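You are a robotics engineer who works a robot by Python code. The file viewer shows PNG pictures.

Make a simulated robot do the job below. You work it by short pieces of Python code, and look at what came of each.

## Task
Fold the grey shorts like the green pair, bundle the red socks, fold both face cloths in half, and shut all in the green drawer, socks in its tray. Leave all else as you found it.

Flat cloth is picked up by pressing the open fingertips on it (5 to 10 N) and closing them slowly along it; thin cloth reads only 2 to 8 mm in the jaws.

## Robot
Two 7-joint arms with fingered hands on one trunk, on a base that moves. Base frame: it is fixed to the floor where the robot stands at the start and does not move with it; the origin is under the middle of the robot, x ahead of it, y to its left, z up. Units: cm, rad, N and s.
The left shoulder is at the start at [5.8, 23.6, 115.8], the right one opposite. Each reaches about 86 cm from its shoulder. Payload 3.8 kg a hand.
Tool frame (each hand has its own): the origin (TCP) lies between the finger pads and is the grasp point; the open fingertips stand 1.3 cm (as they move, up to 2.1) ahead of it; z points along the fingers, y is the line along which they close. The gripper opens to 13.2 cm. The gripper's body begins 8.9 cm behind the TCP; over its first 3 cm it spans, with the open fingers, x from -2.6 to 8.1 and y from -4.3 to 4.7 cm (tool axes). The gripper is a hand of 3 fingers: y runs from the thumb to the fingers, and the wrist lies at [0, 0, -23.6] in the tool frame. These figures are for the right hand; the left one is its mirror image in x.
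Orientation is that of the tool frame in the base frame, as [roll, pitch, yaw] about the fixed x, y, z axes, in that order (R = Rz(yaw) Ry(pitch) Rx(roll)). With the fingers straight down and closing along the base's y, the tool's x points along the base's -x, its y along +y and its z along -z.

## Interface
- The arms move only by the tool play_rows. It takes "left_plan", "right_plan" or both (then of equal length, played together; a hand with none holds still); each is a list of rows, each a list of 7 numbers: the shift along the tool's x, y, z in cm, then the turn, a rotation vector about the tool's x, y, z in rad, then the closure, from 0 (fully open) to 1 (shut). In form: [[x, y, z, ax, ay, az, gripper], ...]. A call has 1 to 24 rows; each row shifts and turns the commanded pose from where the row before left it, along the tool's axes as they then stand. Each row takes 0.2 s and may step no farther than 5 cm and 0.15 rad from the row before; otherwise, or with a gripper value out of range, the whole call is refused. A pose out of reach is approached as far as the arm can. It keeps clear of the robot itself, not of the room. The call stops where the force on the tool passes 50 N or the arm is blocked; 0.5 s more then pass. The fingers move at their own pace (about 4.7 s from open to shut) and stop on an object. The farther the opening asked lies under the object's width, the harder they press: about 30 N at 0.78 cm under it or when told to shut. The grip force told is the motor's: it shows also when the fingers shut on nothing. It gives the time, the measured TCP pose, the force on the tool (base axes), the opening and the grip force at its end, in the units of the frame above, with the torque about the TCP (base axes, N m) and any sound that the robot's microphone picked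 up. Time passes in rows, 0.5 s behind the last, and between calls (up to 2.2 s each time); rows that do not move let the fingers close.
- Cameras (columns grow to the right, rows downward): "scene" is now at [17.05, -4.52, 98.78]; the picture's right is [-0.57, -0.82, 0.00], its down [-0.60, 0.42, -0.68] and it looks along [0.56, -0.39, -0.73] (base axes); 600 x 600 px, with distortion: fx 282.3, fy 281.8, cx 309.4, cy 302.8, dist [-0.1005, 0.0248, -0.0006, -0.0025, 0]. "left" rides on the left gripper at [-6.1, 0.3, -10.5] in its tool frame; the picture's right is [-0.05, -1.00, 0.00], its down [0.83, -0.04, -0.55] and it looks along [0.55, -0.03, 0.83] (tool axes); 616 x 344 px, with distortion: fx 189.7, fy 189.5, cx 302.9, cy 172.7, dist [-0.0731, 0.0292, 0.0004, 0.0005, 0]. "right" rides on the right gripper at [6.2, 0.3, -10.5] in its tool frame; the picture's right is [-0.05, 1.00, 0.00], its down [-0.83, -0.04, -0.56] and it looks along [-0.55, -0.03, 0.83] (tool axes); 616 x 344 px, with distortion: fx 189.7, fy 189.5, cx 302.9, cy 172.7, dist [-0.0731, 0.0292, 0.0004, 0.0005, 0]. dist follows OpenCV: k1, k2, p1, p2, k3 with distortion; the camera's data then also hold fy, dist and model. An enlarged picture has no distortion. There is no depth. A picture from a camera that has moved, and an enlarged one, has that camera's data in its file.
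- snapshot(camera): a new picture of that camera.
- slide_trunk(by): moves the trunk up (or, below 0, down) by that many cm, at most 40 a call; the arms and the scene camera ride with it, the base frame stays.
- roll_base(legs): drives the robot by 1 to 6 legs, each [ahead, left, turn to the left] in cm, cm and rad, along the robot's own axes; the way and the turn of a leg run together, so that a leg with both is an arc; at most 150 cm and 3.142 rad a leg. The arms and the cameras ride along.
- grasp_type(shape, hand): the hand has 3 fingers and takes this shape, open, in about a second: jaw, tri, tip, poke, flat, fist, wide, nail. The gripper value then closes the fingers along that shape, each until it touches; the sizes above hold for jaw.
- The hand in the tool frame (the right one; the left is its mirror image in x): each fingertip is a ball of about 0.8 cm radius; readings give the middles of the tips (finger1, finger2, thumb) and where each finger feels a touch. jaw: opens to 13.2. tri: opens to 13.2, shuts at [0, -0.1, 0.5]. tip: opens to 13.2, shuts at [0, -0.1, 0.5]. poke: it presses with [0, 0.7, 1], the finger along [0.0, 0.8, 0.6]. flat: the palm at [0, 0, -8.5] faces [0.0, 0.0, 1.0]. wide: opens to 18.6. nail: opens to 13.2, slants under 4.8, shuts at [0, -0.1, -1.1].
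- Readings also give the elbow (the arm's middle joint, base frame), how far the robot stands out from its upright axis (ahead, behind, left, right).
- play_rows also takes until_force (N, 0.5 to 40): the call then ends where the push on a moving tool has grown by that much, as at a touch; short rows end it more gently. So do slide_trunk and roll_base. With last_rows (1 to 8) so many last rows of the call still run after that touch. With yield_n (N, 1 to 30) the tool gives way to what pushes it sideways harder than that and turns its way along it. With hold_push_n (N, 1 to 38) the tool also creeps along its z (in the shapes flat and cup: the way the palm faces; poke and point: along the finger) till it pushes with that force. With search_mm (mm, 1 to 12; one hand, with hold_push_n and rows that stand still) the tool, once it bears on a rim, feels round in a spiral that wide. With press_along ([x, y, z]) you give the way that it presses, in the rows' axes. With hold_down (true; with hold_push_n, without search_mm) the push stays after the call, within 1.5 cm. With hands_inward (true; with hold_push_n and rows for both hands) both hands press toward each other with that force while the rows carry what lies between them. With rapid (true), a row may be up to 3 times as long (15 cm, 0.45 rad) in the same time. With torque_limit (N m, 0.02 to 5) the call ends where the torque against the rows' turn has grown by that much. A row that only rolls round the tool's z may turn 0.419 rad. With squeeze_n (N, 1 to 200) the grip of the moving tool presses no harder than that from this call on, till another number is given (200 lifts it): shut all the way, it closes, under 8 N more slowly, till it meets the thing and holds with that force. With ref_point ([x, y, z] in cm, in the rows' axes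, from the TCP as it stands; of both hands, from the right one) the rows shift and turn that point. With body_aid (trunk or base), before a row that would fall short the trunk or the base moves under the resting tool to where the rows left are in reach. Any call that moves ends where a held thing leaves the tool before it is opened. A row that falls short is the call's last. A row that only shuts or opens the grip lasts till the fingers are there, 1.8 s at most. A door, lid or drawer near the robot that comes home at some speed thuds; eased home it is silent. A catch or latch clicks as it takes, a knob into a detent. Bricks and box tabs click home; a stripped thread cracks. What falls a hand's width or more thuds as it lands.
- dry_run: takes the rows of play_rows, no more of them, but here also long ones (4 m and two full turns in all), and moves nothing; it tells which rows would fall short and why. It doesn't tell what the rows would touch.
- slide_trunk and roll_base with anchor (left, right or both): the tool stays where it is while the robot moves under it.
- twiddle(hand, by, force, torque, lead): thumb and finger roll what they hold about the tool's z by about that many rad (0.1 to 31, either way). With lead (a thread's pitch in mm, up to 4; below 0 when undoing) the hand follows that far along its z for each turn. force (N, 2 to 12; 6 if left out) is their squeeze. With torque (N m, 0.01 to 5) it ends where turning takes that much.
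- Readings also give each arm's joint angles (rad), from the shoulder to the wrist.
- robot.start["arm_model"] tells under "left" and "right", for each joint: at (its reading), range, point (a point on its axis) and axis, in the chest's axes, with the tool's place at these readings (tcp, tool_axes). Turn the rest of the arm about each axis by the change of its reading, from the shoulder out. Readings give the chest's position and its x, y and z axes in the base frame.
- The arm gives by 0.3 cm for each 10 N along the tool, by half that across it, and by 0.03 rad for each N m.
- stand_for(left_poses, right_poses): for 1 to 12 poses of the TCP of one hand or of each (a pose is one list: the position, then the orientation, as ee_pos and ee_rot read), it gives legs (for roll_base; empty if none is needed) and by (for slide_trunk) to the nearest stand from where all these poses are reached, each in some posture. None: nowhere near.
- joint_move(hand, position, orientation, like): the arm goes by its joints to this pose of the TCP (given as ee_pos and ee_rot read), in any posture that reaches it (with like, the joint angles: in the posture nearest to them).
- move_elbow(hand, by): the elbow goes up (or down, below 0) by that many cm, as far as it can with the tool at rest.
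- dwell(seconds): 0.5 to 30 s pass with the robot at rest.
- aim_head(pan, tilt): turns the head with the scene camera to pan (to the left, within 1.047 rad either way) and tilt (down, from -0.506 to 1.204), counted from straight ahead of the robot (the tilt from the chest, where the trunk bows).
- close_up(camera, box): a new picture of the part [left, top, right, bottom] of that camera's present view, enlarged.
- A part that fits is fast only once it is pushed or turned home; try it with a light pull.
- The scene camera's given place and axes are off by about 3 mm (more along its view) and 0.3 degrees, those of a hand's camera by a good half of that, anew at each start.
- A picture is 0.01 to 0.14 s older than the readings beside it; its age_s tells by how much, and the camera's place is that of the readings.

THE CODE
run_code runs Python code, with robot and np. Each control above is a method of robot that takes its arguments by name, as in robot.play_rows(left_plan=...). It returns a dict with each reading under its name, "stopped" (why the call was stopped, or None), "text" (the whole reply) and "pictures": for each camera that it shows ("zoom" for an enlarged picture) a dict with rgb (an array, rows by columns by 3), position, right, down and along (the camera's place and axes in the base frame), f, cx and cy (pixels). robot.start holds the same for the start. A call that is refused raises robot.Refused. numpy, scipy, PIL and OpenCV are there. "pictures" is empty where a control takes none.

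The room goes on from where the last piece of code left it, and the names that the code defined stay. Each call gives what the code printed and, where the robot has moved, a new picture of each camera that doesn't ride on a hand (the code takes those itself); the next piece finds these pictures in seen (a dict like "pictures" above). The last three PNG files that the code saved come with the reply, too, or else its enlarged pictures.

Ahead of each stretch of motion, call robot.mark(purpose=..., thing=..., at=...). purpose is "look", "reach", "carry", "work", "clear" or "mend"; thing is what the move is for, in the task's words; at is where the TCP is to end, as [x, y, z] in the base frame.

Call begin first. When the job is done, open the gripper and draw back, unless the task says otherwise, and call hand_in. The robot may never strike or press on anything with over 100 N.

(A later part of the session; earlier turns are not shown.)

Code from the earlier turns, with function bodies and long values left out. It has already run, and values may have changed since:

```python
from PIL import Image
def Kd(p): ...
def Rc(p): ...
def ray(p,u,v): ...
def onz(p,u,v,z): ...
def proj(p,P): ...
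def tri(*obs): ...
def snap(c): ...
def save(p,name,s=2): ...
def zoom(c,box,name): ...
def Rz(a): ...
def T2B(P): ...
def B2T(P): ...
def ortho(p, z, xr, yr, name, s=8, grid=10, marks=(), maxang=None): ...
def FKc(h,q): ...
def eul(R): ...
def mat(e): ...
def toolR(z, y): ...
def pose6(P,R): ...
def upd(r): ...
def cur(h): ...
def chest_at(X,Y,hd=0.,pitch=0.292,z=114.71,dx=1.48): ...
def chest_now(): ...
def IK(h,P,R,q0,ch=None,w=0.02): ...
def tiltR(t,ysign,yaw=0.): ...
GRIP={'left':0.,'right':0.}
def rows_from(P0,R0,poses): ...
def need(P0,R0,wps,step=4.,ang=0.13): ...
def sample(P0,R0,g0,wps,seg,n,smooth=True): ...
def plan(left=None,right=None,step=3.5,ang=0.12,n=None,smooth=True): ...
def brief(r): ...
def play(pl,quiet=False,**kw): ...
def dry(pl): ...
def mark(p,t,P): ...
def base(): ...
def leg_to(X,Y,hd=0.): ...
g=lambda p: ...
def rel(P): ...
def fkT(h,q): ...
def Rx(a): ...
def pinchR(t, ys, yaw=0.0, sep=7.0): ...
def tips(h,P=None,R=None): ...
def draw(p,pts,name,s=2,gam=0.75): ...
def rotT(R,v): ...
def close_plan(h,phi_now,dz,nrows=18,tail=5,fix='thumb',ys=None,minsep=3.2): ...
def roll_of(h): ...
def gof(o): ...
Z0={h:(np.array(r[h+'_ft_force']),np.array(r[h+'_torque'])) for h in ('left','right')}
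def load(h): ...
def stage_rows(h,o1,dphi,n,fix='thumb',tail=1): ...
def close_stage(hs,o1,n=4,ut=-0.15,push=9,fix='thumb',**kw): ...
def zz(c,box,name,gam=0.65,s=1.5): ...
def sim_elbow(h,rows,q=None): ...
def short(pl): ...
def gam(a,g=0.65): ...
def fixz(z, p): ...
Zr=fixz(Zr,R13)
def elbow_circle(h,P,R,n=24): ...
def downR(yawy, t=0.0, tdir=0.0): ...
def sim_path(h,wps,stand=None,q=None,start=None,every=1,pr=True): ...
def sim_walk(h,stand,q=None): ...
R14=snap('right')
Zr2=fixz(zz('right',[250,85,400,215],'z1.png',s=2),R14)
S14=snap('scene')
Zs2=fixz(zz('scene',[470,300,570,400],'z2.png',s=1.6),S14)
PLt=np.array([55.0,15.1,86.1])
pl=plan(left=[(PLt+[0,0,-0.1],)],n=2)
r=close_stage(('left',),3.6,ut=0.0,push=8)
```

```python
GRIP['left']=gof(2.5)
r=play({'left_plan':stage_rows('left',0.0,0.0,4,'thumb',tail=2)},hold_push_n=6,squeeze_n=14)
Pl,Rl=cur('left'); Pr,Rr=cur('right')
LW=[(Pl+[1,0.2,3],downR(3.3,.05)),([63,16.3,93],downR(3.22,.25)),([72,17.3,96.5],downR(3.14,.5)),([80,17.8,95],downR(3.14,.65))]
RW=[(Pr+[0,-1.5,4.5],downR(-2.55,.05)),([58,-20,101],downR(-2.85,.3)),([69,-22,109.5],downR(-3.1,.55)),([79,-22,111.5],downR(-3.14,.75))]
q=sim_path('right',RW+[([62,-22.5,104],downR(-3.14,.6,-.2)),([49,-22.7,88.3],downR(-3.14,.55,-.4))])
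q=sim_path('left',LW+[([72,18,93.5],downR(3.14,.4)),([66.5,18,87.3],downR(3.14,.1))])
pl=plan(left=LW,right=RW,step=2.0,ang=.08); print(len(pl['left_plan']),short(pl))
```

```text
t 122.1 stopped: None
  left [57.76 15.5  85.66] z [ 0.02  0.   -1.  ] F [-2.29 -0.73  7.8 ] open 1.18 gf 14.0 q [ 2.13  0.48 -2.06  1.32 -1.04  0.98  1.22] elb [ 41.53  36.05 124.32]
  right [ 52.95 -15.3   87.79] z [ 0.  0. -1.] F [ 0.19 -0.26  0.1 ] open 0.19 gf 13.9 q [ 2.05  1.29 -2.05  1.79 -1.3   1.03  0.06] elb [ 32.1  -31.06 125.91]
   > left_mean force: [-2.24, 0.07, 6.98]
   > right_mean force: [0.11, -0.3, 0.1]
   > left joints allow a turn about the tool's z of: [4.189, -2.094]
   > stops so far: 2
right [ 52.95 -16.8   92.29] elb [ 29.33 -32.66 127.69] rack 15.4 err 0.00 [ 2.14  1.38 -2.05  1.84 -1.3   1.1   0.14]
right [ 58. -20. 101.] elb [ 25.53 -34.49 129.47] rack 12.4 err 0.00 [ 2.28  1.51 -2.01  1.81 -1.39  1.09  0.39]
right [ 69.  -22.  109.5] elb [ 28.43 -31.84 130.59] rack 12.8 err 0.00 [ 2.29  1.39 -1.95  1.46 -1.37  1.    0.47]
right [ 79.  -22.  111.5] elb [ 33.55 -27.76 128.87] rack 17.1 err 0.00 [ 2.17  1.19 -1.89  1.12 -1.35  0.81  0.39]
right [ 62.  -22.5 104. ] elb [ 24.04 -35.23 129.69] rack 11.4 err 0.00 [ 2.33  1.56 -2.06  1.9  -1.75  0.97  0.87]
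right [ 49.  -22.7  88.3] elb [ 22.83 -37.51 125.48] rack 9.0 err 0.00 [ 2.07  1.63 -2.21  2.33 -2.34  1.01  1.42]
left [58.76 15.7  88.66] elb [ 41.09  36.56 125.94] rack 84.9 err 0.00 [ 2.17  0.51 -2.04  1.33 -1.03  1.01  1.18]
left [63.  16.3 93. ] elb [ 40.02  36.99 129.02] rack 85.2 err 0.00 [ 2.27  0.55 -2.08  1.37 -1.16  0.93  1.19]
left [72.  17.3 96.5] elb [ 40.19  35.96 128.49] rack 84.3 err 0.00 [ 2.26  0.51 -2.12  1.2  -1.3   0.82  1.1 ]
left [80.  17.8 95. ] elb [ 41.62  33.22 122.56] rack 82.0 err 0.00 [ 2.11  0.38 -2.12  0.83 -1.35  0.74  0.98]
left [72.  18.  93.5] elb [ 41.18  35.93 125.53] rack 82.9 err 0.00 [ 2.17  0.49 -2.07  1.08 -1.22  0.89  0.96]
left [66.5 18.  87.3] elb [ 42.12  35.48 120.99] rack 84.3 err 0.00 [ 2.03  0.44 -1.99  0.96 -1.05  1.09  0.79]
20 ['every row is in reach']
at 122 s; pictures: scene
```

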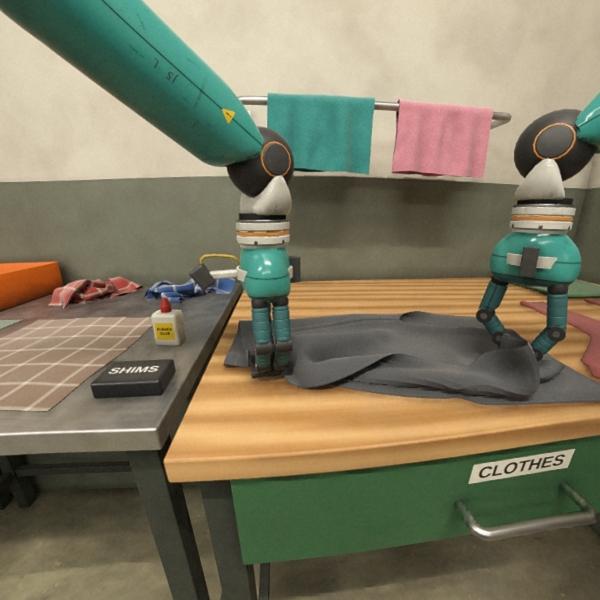

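```python
mark('work','grey shorts',[79,-22,111.5])
pl=plan(left=LW[:2],right=RW[:2],step=1.6,ang=.07)
r=play(pl)
z=zz('right',[215,75,395,215],'z1.png',s=1.5); z=zz('scene',[200,200,600,420],'z2.png',s=2)
```

```text
t 124.5 stopped: None
  left [63.13 16.41 92.79] z [ 0.25 -0.   -0.97] F [ 0.66 -0.42 -0.3 ] open 0.8 gf 14.1 q [ 2.26  0.55 -2.08  1.38 -1.17  0.93  1.19] elb [ 40.15  37.16 128.88]
  right [ 58.06 -20.   100.96] z [ 0.29 -0.01 -0.96] F [ 0.07  0.13 -0.6 ] open 0.19 gf 14.0 q [ 2.28  1.51 -2.01  1.81 -1.39  1.1   0.39] elb [ 25.72 -34.44 129.4 ]
   > left joints allow a turn about the tool's z of: [4.189, -2.094]
   > right joints allow a turn about the tool's z of: [2.618, -3.316]
   > stops so far: 2
at 125 s; pictures: scene, z1.png, z2.png
```

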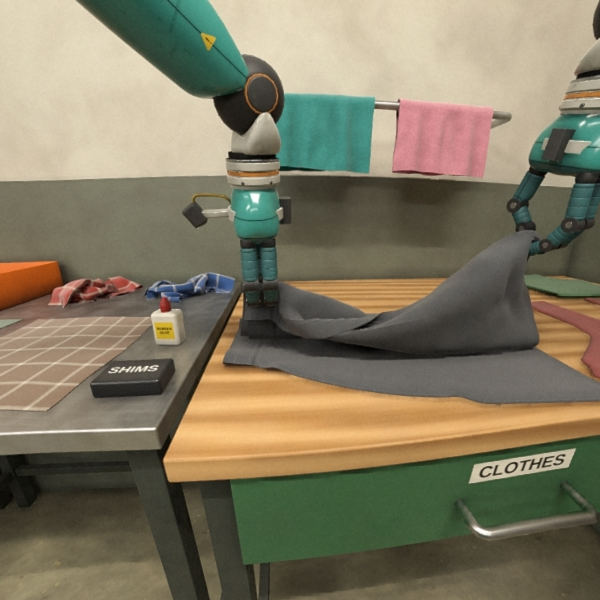

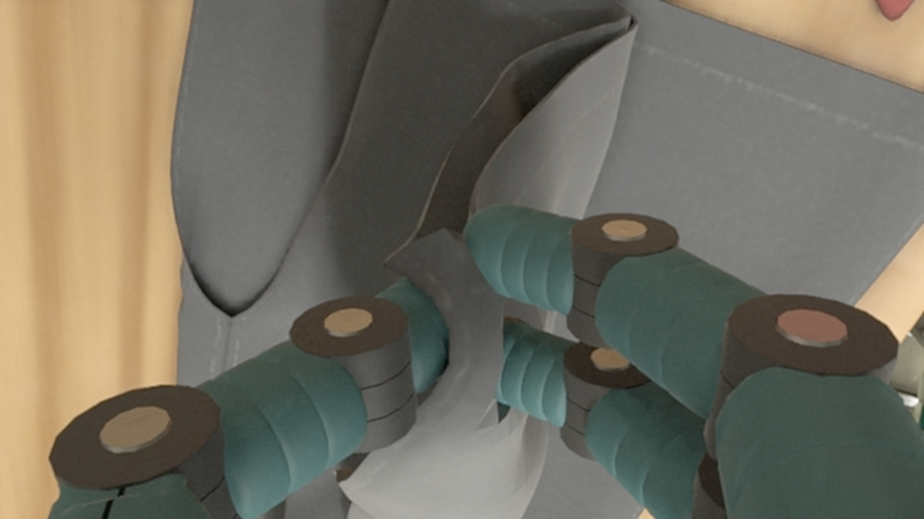

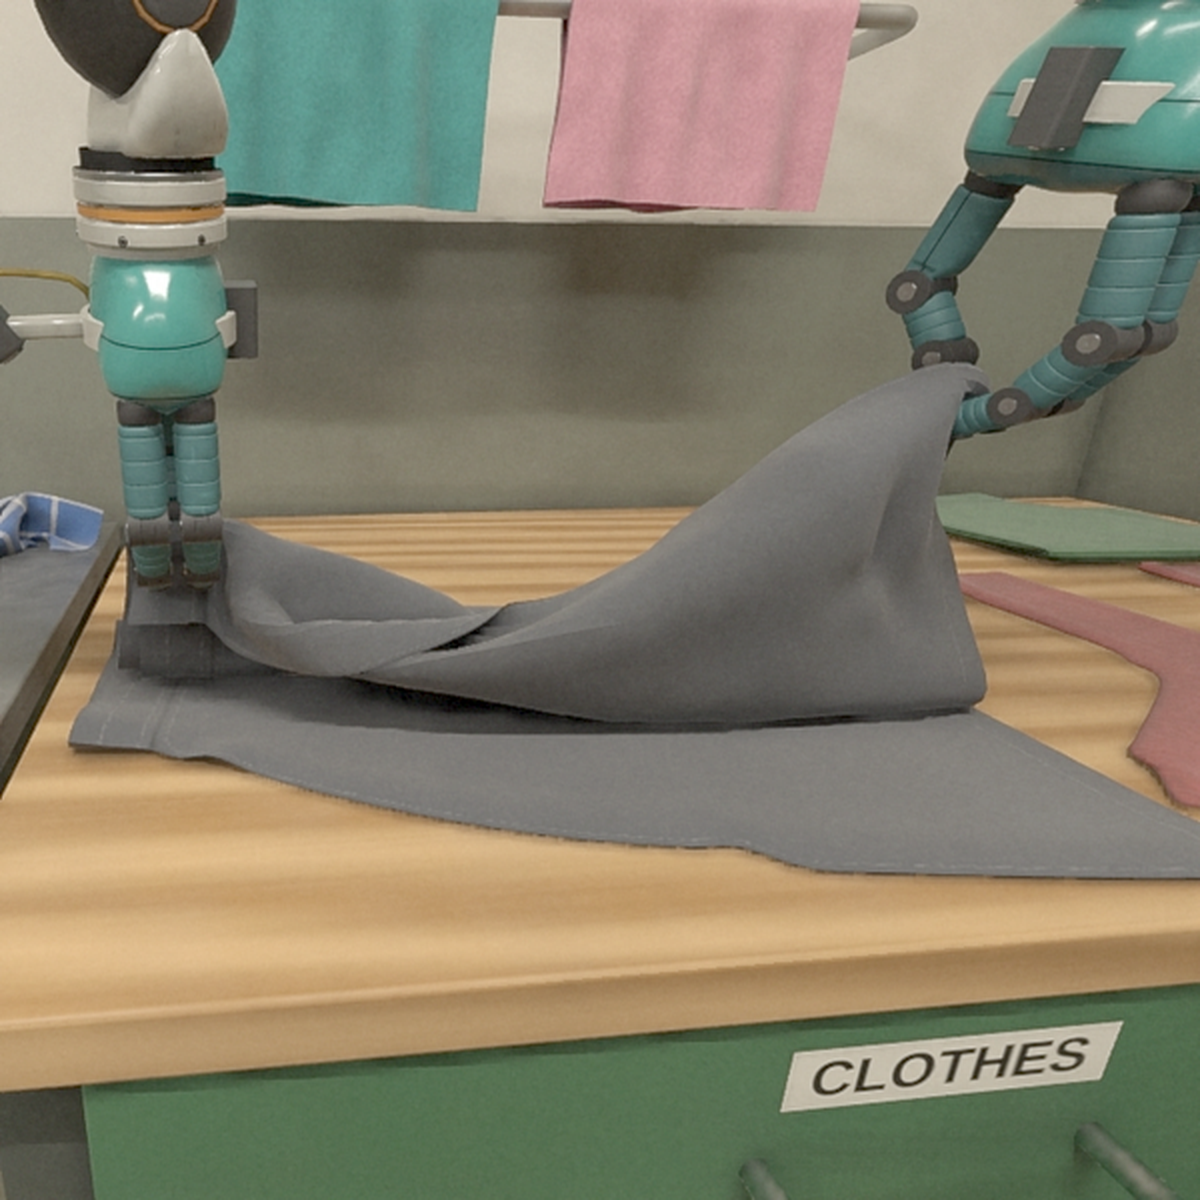

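```python
pl=plan(left=[([71,17.2,97.5],downR(3.14,.48)),([80,17.8,95.5],downR(3.14,.65))],right=[([68,-22,111],downR(-3.1,.55)),([80,-22,113],downR(-3.14,.78))],step=1.8,ang=.08)
print(short(pl)); r=play(pl)
z=zz('scene',[200,150,560,420],'z2.png',s=2)
draw(snap('left'),[],'l.png');draw(snap('right'),[],'r.png')
```

```text
['every row is in reach']
t 128.4 stopped: None
  left [79.96 17.73 95.39] z [ 0.61  0.   -0.8 ] F [ 0.71 -1.24 -0.5 ] open 0.76 gf 13.9 q [ 2.12  0.39 -2.1   0.85 -1.38  0.76  0.99] elb [ 41.69  33.57 122.79]
  right [ 80.09 -22.01 112.98] z [ 0.7  -0.   -0.71] F [ 0.33  0.63 -0.8 ] open 0.19 gf 13.9 q [ 2.18  1.17 -1.89  1.07 -1.33  0.81  0.37] elb [ 34.   -27.17 128.99]
   > left joints allow a turn about the tool's z of: [3.84, -2.094]
   > right joints allow a turn about the tool's z of: [2.793, -3.316]
   > stops so far: 2
at 130 s; pictures: scene, z2.png, l.png, r.png
```

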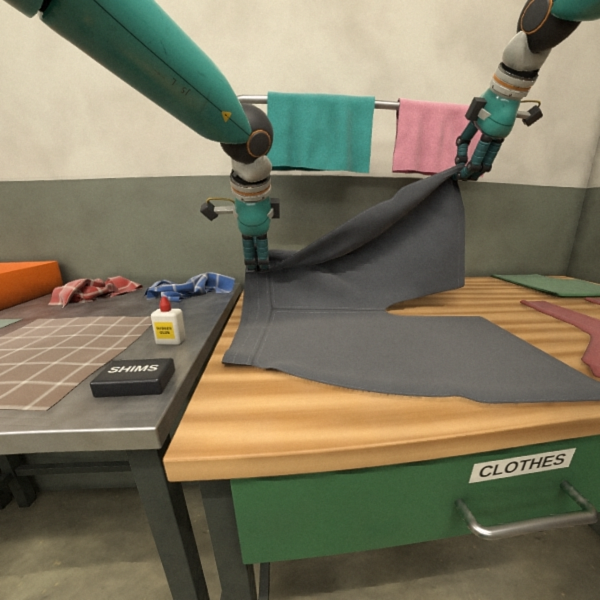

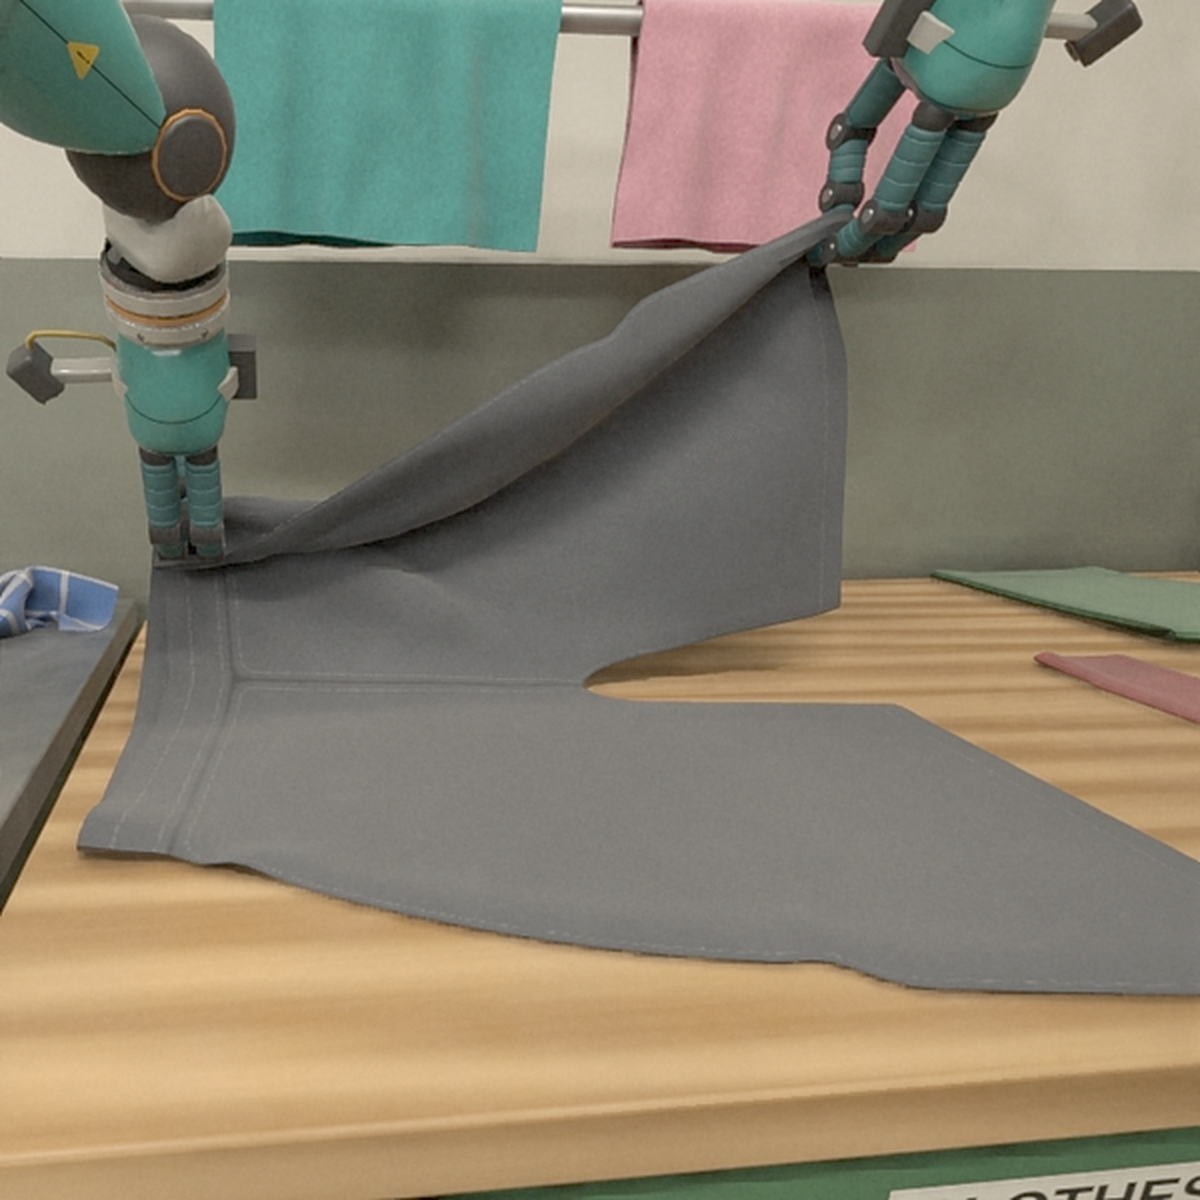

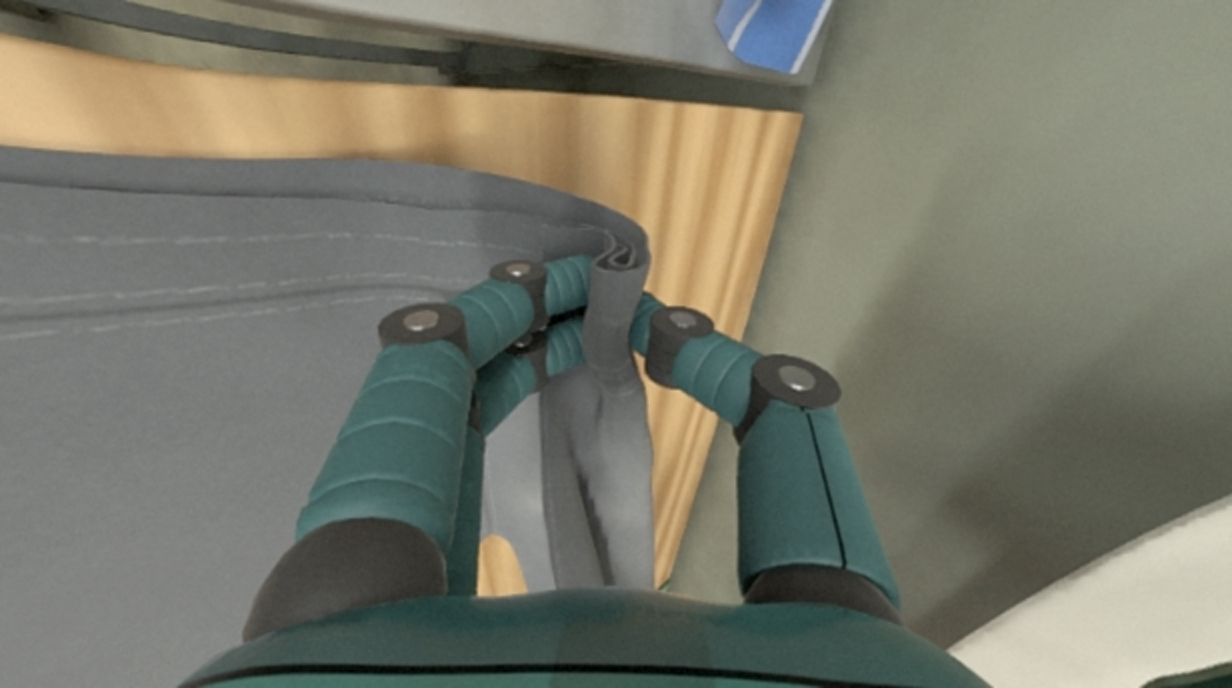

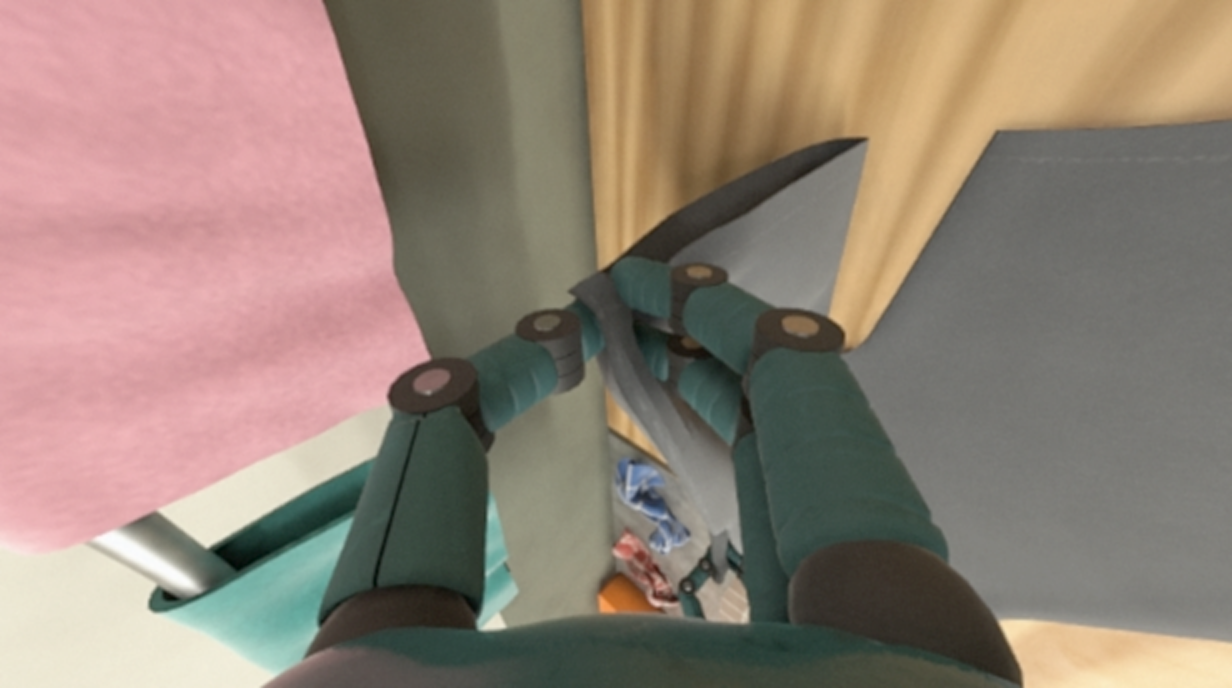

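```python
S15=snap('scene'); R15=snap('right')
a=ortho(S15,84.8,(42,88),(-30,26),None,s=18,grid=5); Image.fromarray(gam(a)).save('o1.png')
print('inner hem low',B2T(onz(R15,996/2,131/2,84.8)))
X,e=tri((R15,867/2,139/2),(S15,465,287)); print('inner hem top',B2T(X),e)
X,e=tri((R15,996/2,131/2),(S15,482,316)); print('inner hem low',B2T(X),e)
```

```text
inner hem low [ 73.48 -25.52  84.8 ]
inner hem top [ 78.93 -25.79  89.34] [0.52, 0.52]
inner hem low [ 72.95 -26.12  84.75] [0.8, 0.8]
at 130 s; pictures: o1.png
```

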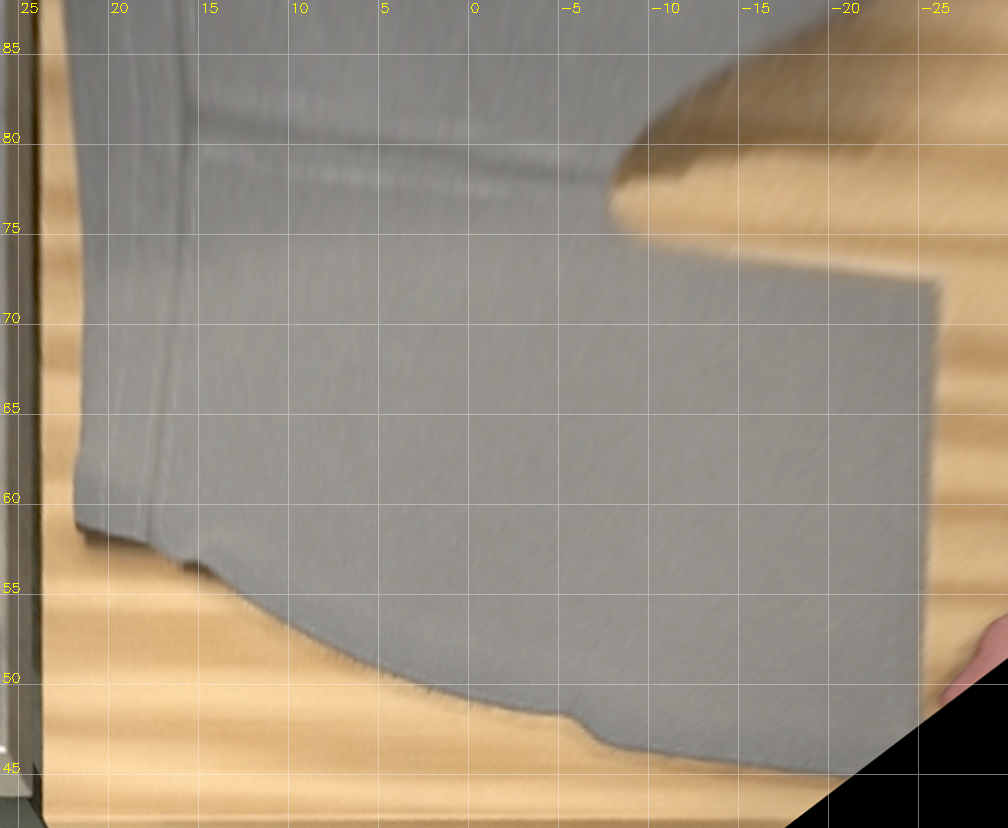

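```python
mark('work','grey shorts',[49,-22.7,88])
LW=[([76,17.9,95],downR(3.14,.5)),([71.7,18.1,93],downR(3.12,.3)),([68.8,18.3,90],downR(3.1,.12)),([67.6,18.4,87.4],downR(3.1,.0))]
RW=[([68,-22.2,111.2],downR(-3.14,.7,-.1)),([58,-22.5,105],downR(-3.14,.6,-.25)),([51.5,-22.7,96],downR(-3.14,.58,-.35)),([49.2,-22.8,89],downR(-3.14,.55,-.4))]
pl=plan(left=LW,right=RW,n=24); print(short(pl)); e=sim_elbow('right',pl['right_plan']); print(e[::4,:3],e[-1])
r=play(pl)
z=zz('scene',[200,260,600,430],'z2.png',s=2)
L16=snap('left');R16=snap('right')
draw(L16,[],'l.png');draw(R16,[],'r.png')
```

```text
['every row is in reach']
[[ 32.69 -28.31 129.76]
 [ 27.84 -32.04 131.09]
 [ 24.08 -34.66 130.79]
 [ 21.52 -36.49 129.55]
 [ 19.9  -37.77 127.97]
 [ 20.41 -38.03 126.77]] [ 22.53 -37.54 125.81   2.12   1.64  -2.24   2.33  -2.32   1.01   1.39   0.  ]
t 135.6 stopped: None
  left [67.57 18.35 87.41] z [-0. -0. -1.] F [ 0.03 -0.41  0.4 ] open 0.72 gf 14.2 q [ 1.95  0.34 -1.89  0.63 -1.01  1.31  0.56] elb [ 42.24  32.89 117.4 ]
  right [ 49.2  -22.83  88.89] z [ 0.48 -0.2  -0.85] F [0.64 0.31 0.1 ] open 0.19 gf 13.5 q [ 2.06  1.65 -2.18  2.33 -2.32  1.02  1.38] elb [ 22.36 -37.8  125.32]
   > left joints allow a turn about the tool's z of: [3.491, -2.618]
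   > right joints allow a turn about the tool's z of: [1.571, -4.363]
   > stops so far: 2
at 136 s; pictures: scene, z2.png, l.png, r.png
```

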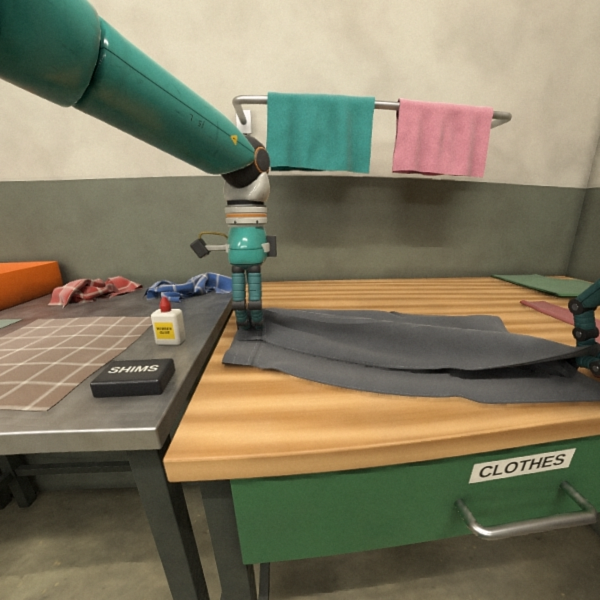

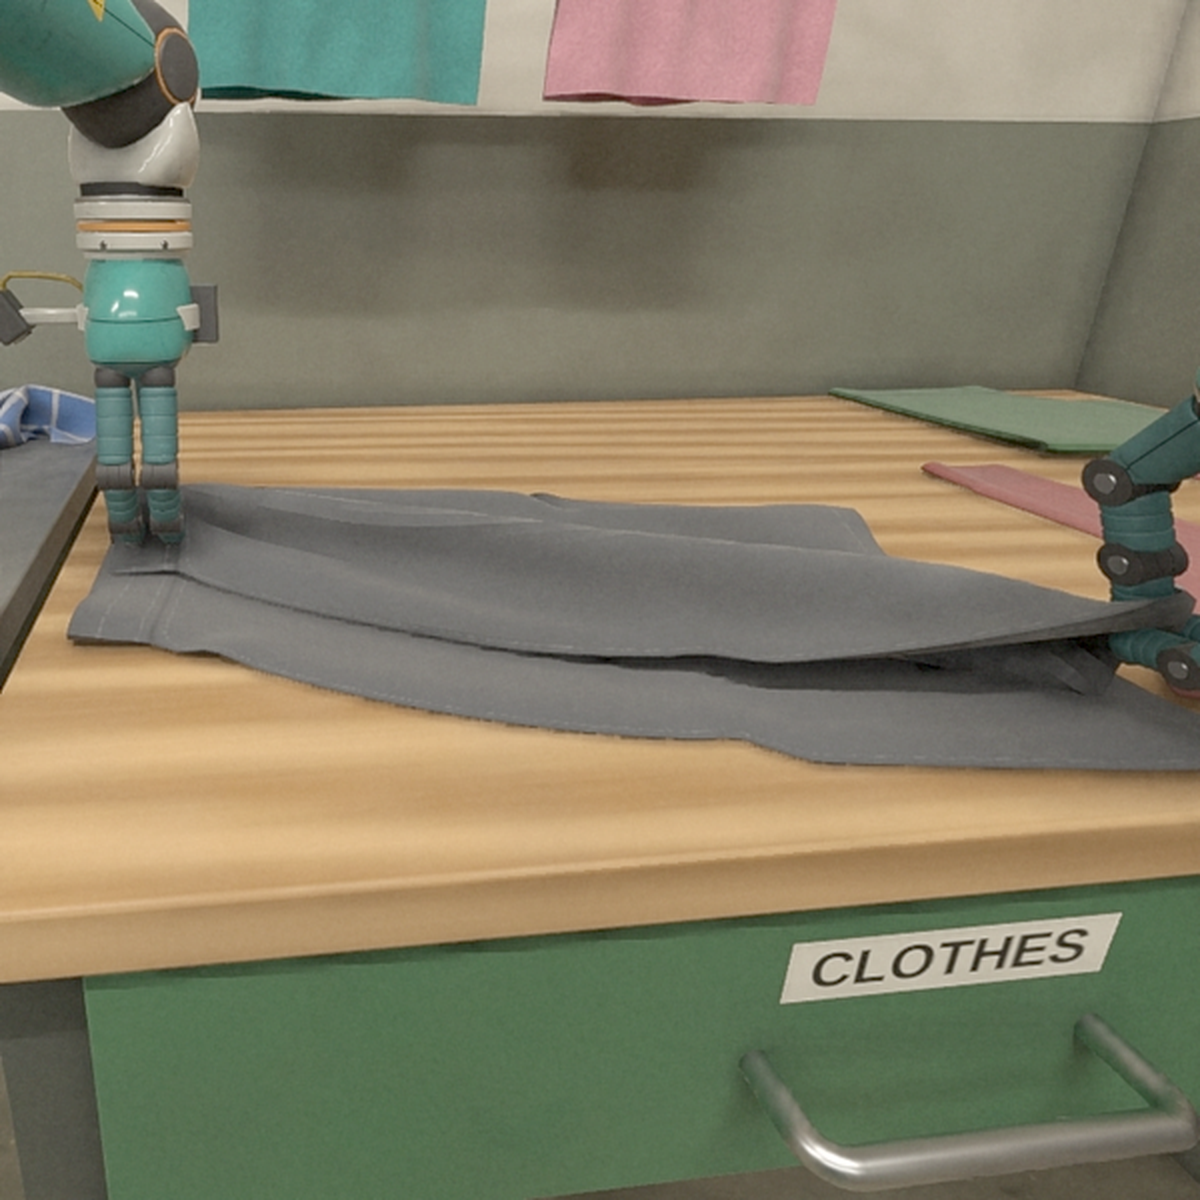

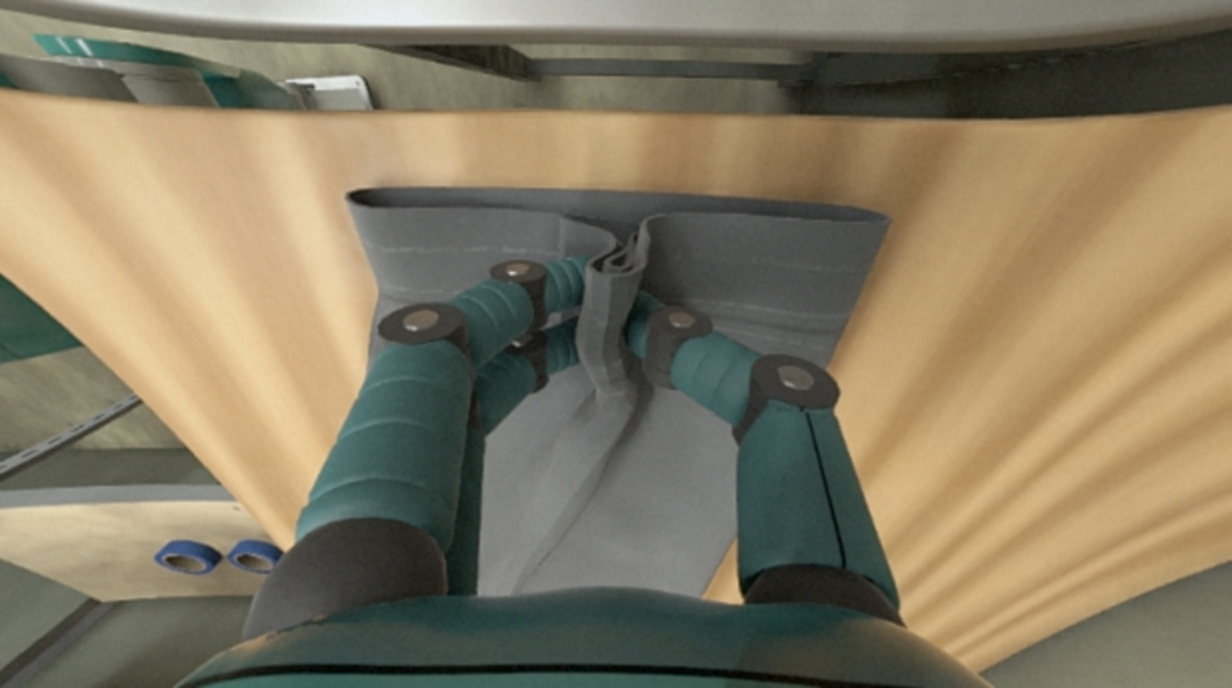

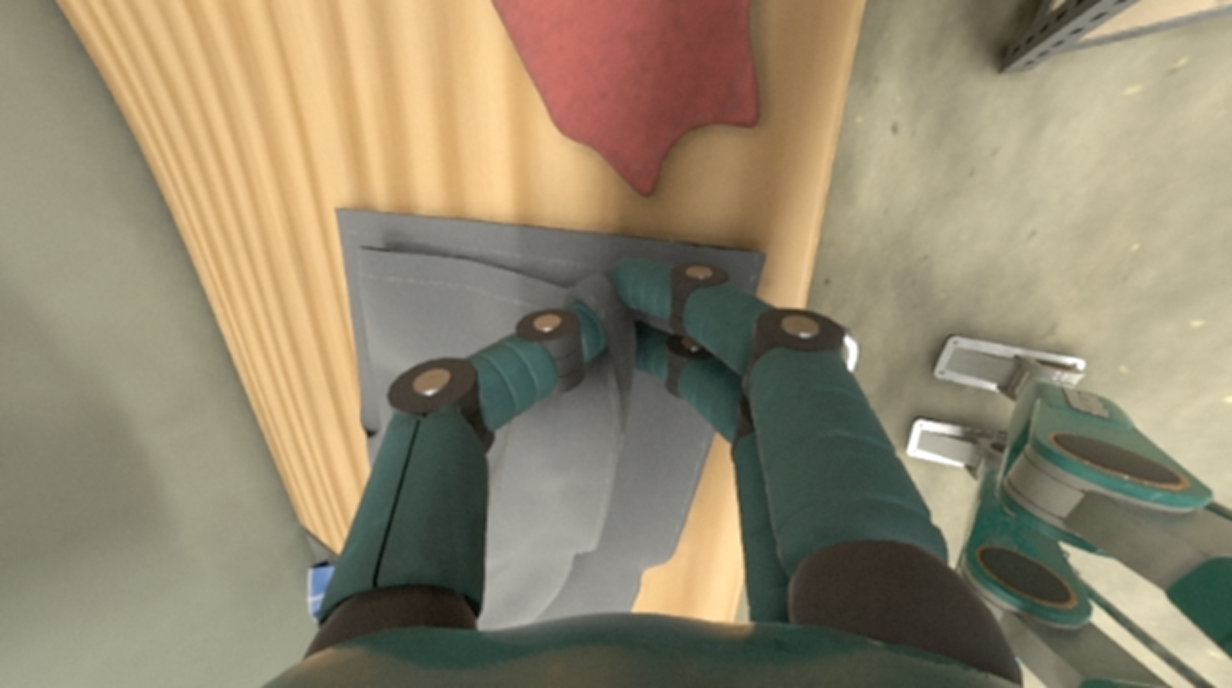

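```python
mark('clear','grey shorts',[64,18.4,86.4])
Pl,Rl=cur('left')
poses=[(Pl+[0,0,-0.5],Rl,1),(Pl+[0,0,-1.0],Rl,1)]
for i in range(1,15):
    o=0.7+7.0*i/14; poses.append((Pl+[0,0,-1.0]+B2T(Rl[:,1])*(o-0.7)/2,Rl,gof(o)))
r=play({'left_plan':rows_from(Pl,Rl,poses)})
L17=snap('left');R17=snap('right')
a=ortho(L17,85.2,(42,82),(-2,26),None,s=20,grid=2,marks=tips('left')); b=ortho(R17,85.2,(42,82),(-30,-2),None,s=20,grid=2,marks=tips('right'))
Image.fromarray(gam(np.hstack([a,b]))).save('o1.png')
z=zz('scene',[200,260,600,430],'z2.png',s=2); draw(L17,[],'l.png')
```

```text
t 139.1 stopped: None
  left [64.11 18.57 86.45] z [-0. -0. -1.] F [ 0.38 -0.2   0.3 ] open 7.52 gf 0.1 q [ 2.02  0.46 -1.96  0.98 -1.01  1.16  0.73] elb [ 42.35  36.19 120.52]
  right [ 49.21 -22.84  88.92] z [ 0.48 -0.2  -0.85] F [0.48 0.15 0.2 ] open 0.19 gf 14.0 q [ 2.06  1.66 -2.18  2.33 -2.32  1.02  1.38] elb [ 22.26 -37.83 125.3 ]
   > left joints allow a turn about the tool's z of: [3.665, -2.443]
   > stops so far: 2
at 139 s; pictures: scene, o1.png, z2.png, l.png
```

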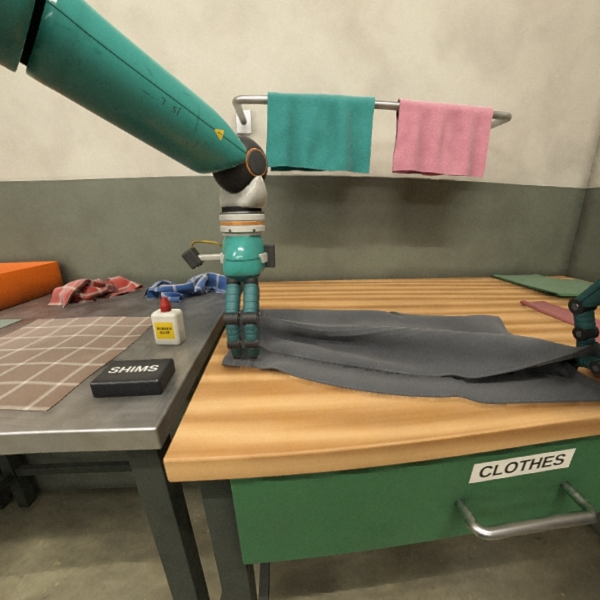

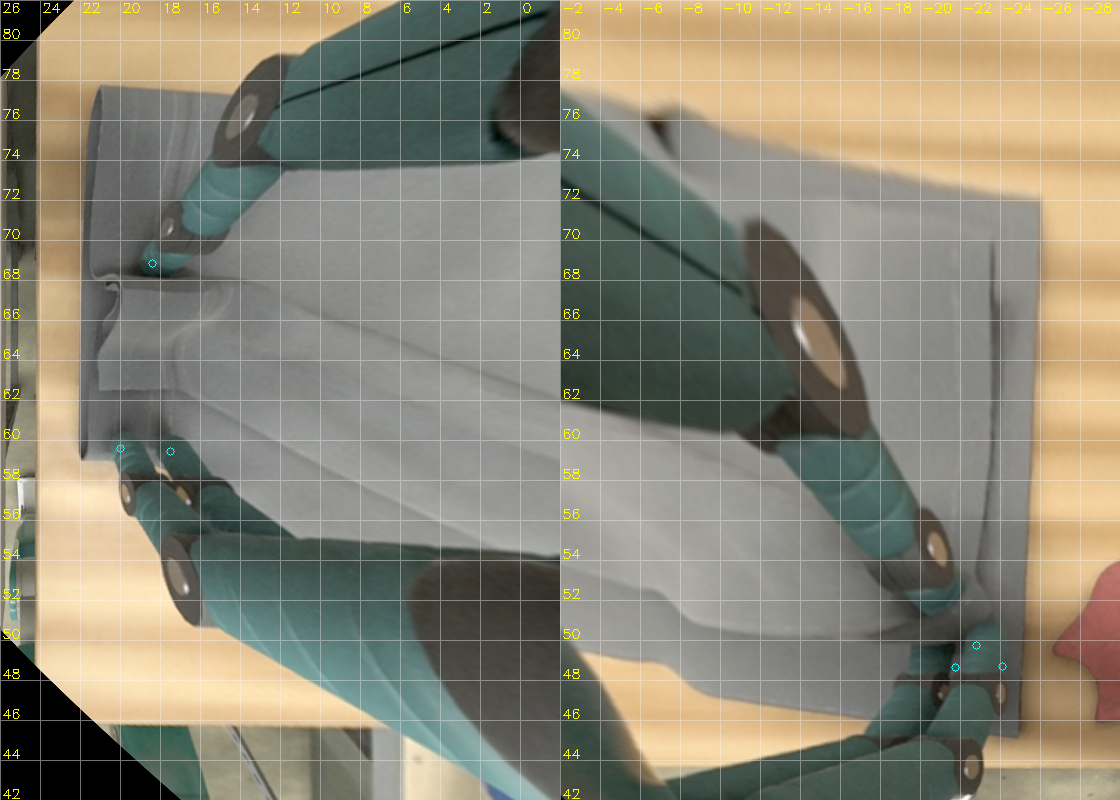

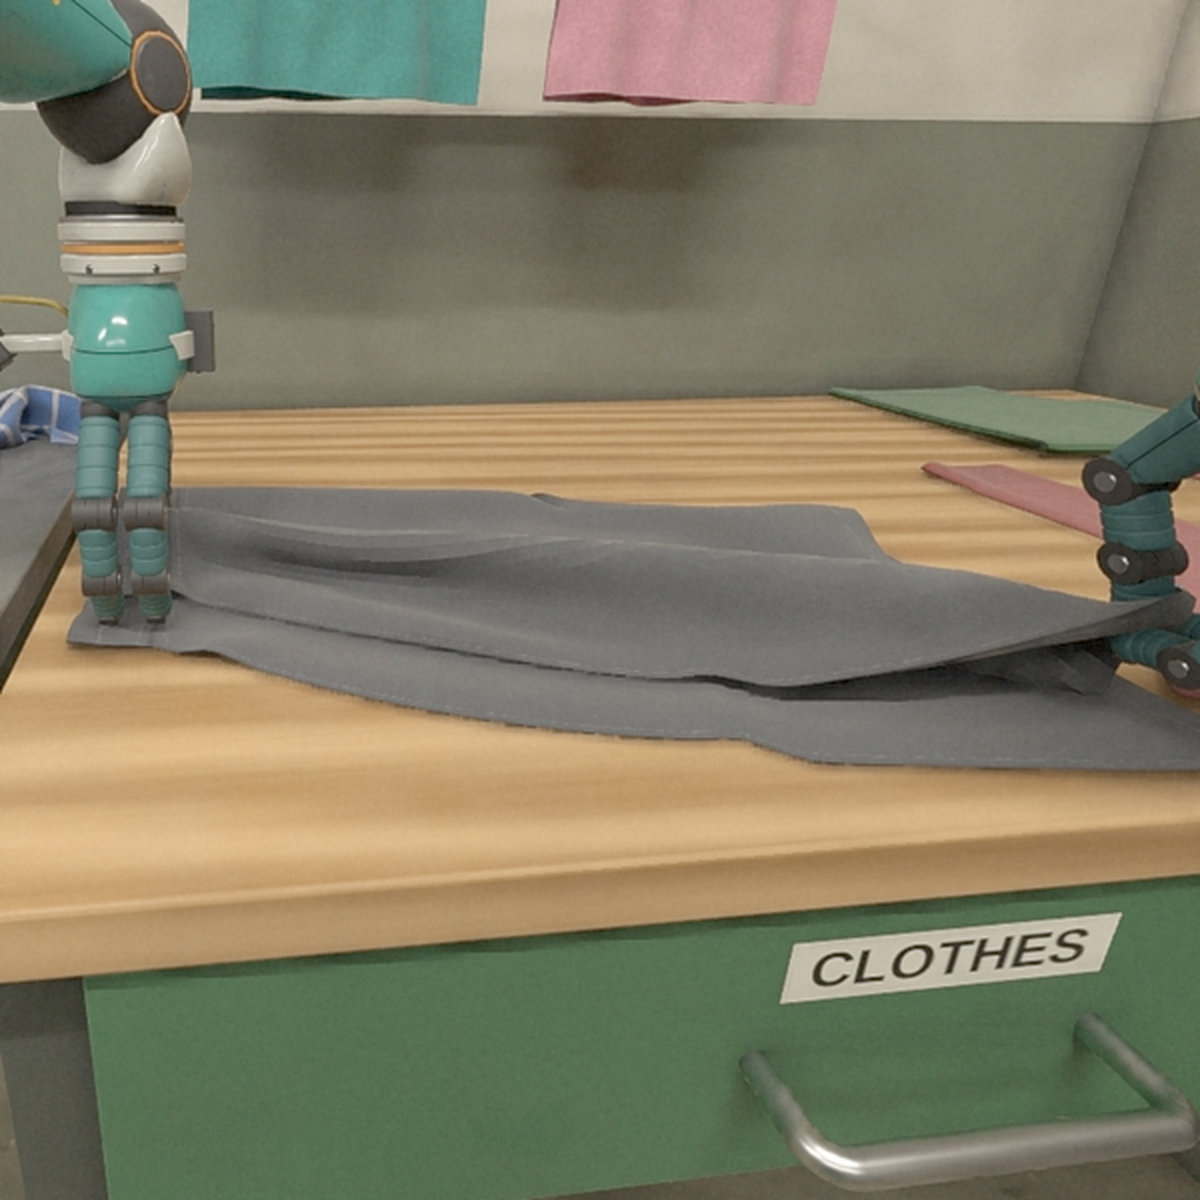

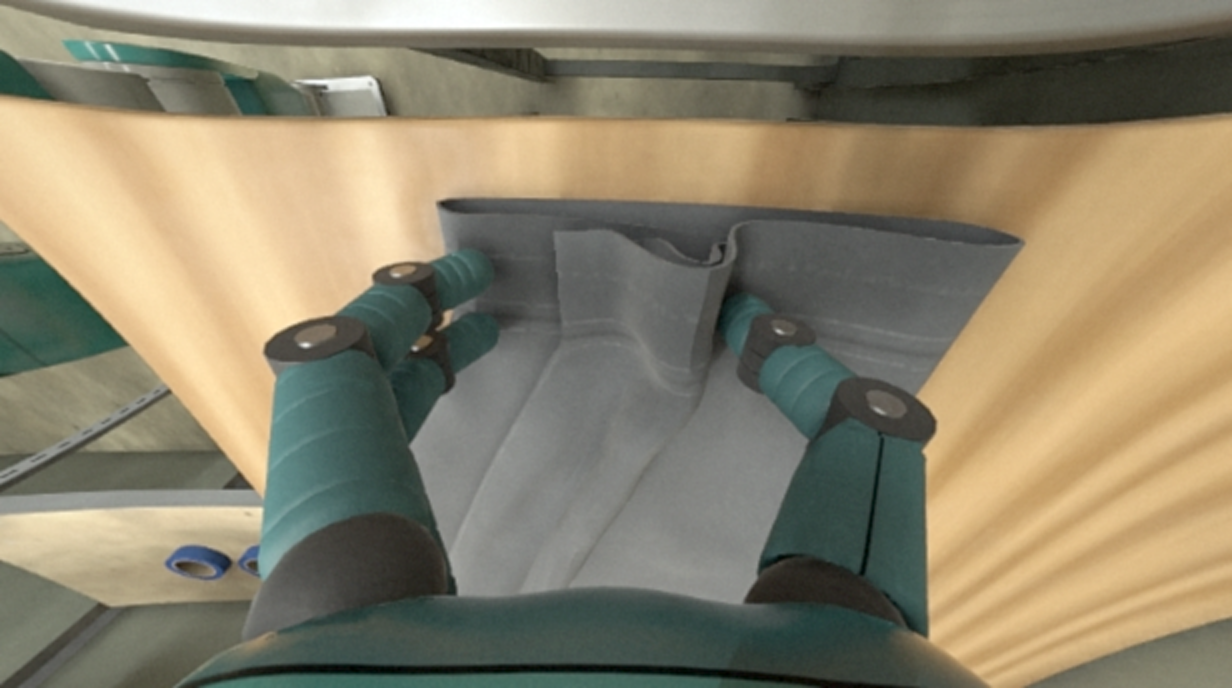

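```python
Pr,Rr=cur('right')
RW=[(Pr+[-0.6,-1.2,-1.2],Rr,1),(Pr+[-1.0,-1.6,-1.0],downR(-3.14,.5,-.5),gof(2.5)),(Pr+[-2.6,-4,-0.6],downR(-3.14,.45,-.8),gof(4)),(Pr+[-2.8,-7,1.5],downR(-3.14,.42,-1.1),gof(4))]
sim_path('right',[(w[0],w[1]) for w in RW])
poses=[]
P0,R0_,g0=Pr,Rr,1
for w,n in zip(RW,(3,4,4,4)):
    poses+=sample(P0,R0_,g0,[w],[1],n); P0,R0_,g0=w
pl={'right_plan':rows_from(Pr,Rr,poses)}
e=sim_elbow('right',pl['right_plan']); d=np.hypot(np.maximum(e[:,0]-22.5,0),e[:,1]+46.5).min(); print(d,short(pl))
if d>7.8:
    mark('clear','grey shorts',RW[-1][0]); r=play(pl)
    draw(snap('right'),[],'r.png'); z=zz('scene',[200,260,600,430],'z2.png',s=2)
```

```text
right [ 48.61 -24.04  87.72] elb [ 21.57 -38.24 124.86] rack 8.3 err 0.00 [ 2.03  1.68 -2.2   2.33 -2.37  0.99  1.38]
right [ 48.21 -24.44  87.92] elb [ 22.11 -37.9  125.27] rack 8.6 err 0.00 [ 2.06  1.66 -2.2   2.3  -2.25  1.03  1.3 ]
right [ 46.61 -26.84  88.32] elb [ 22.13 -37.74 125.72] rack 8.7 err 0.00 [ 2.1   1.66 -2.21  2.26 -2.1   1.13  1.17]
right [ 46.41 -29.84  90.42] elb [ 21.63 -37.74 126.33] rack 8.7 err 0.00 [ 2.17  1.67 -2.2   2.16 -1.91  1.23  0.97]
8.261341035348586 ['every row is in reach']
t 142.6 stopped: None
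  left [64.11 18.58 86.43] z [-0.  0. -1.] F [ 0.19 -0.26  0.2 ] open 7.56 gf 0.0 q [ 2.01  0.46 -1.96  0.98 -1.01  1.16  0.73] elb [ 42.34  36.19 120.39]
  right [ 46.4  -29.84  90.44] z [ 0.19 -0.36 -0.91] F [0.29 0.09 0.  ] open 3.95 gf 0.1 q [ 2.08  1.69 -2.09  2.17 -1.92  1.26  0.95] elb [ 21.41 -38.1  125.71]
   > right joints allow a turn about the tool's z of: [1.92, -4.014]
   > stops so far: 2
at 143 s; pictures: scene, r.png, z2.png
```

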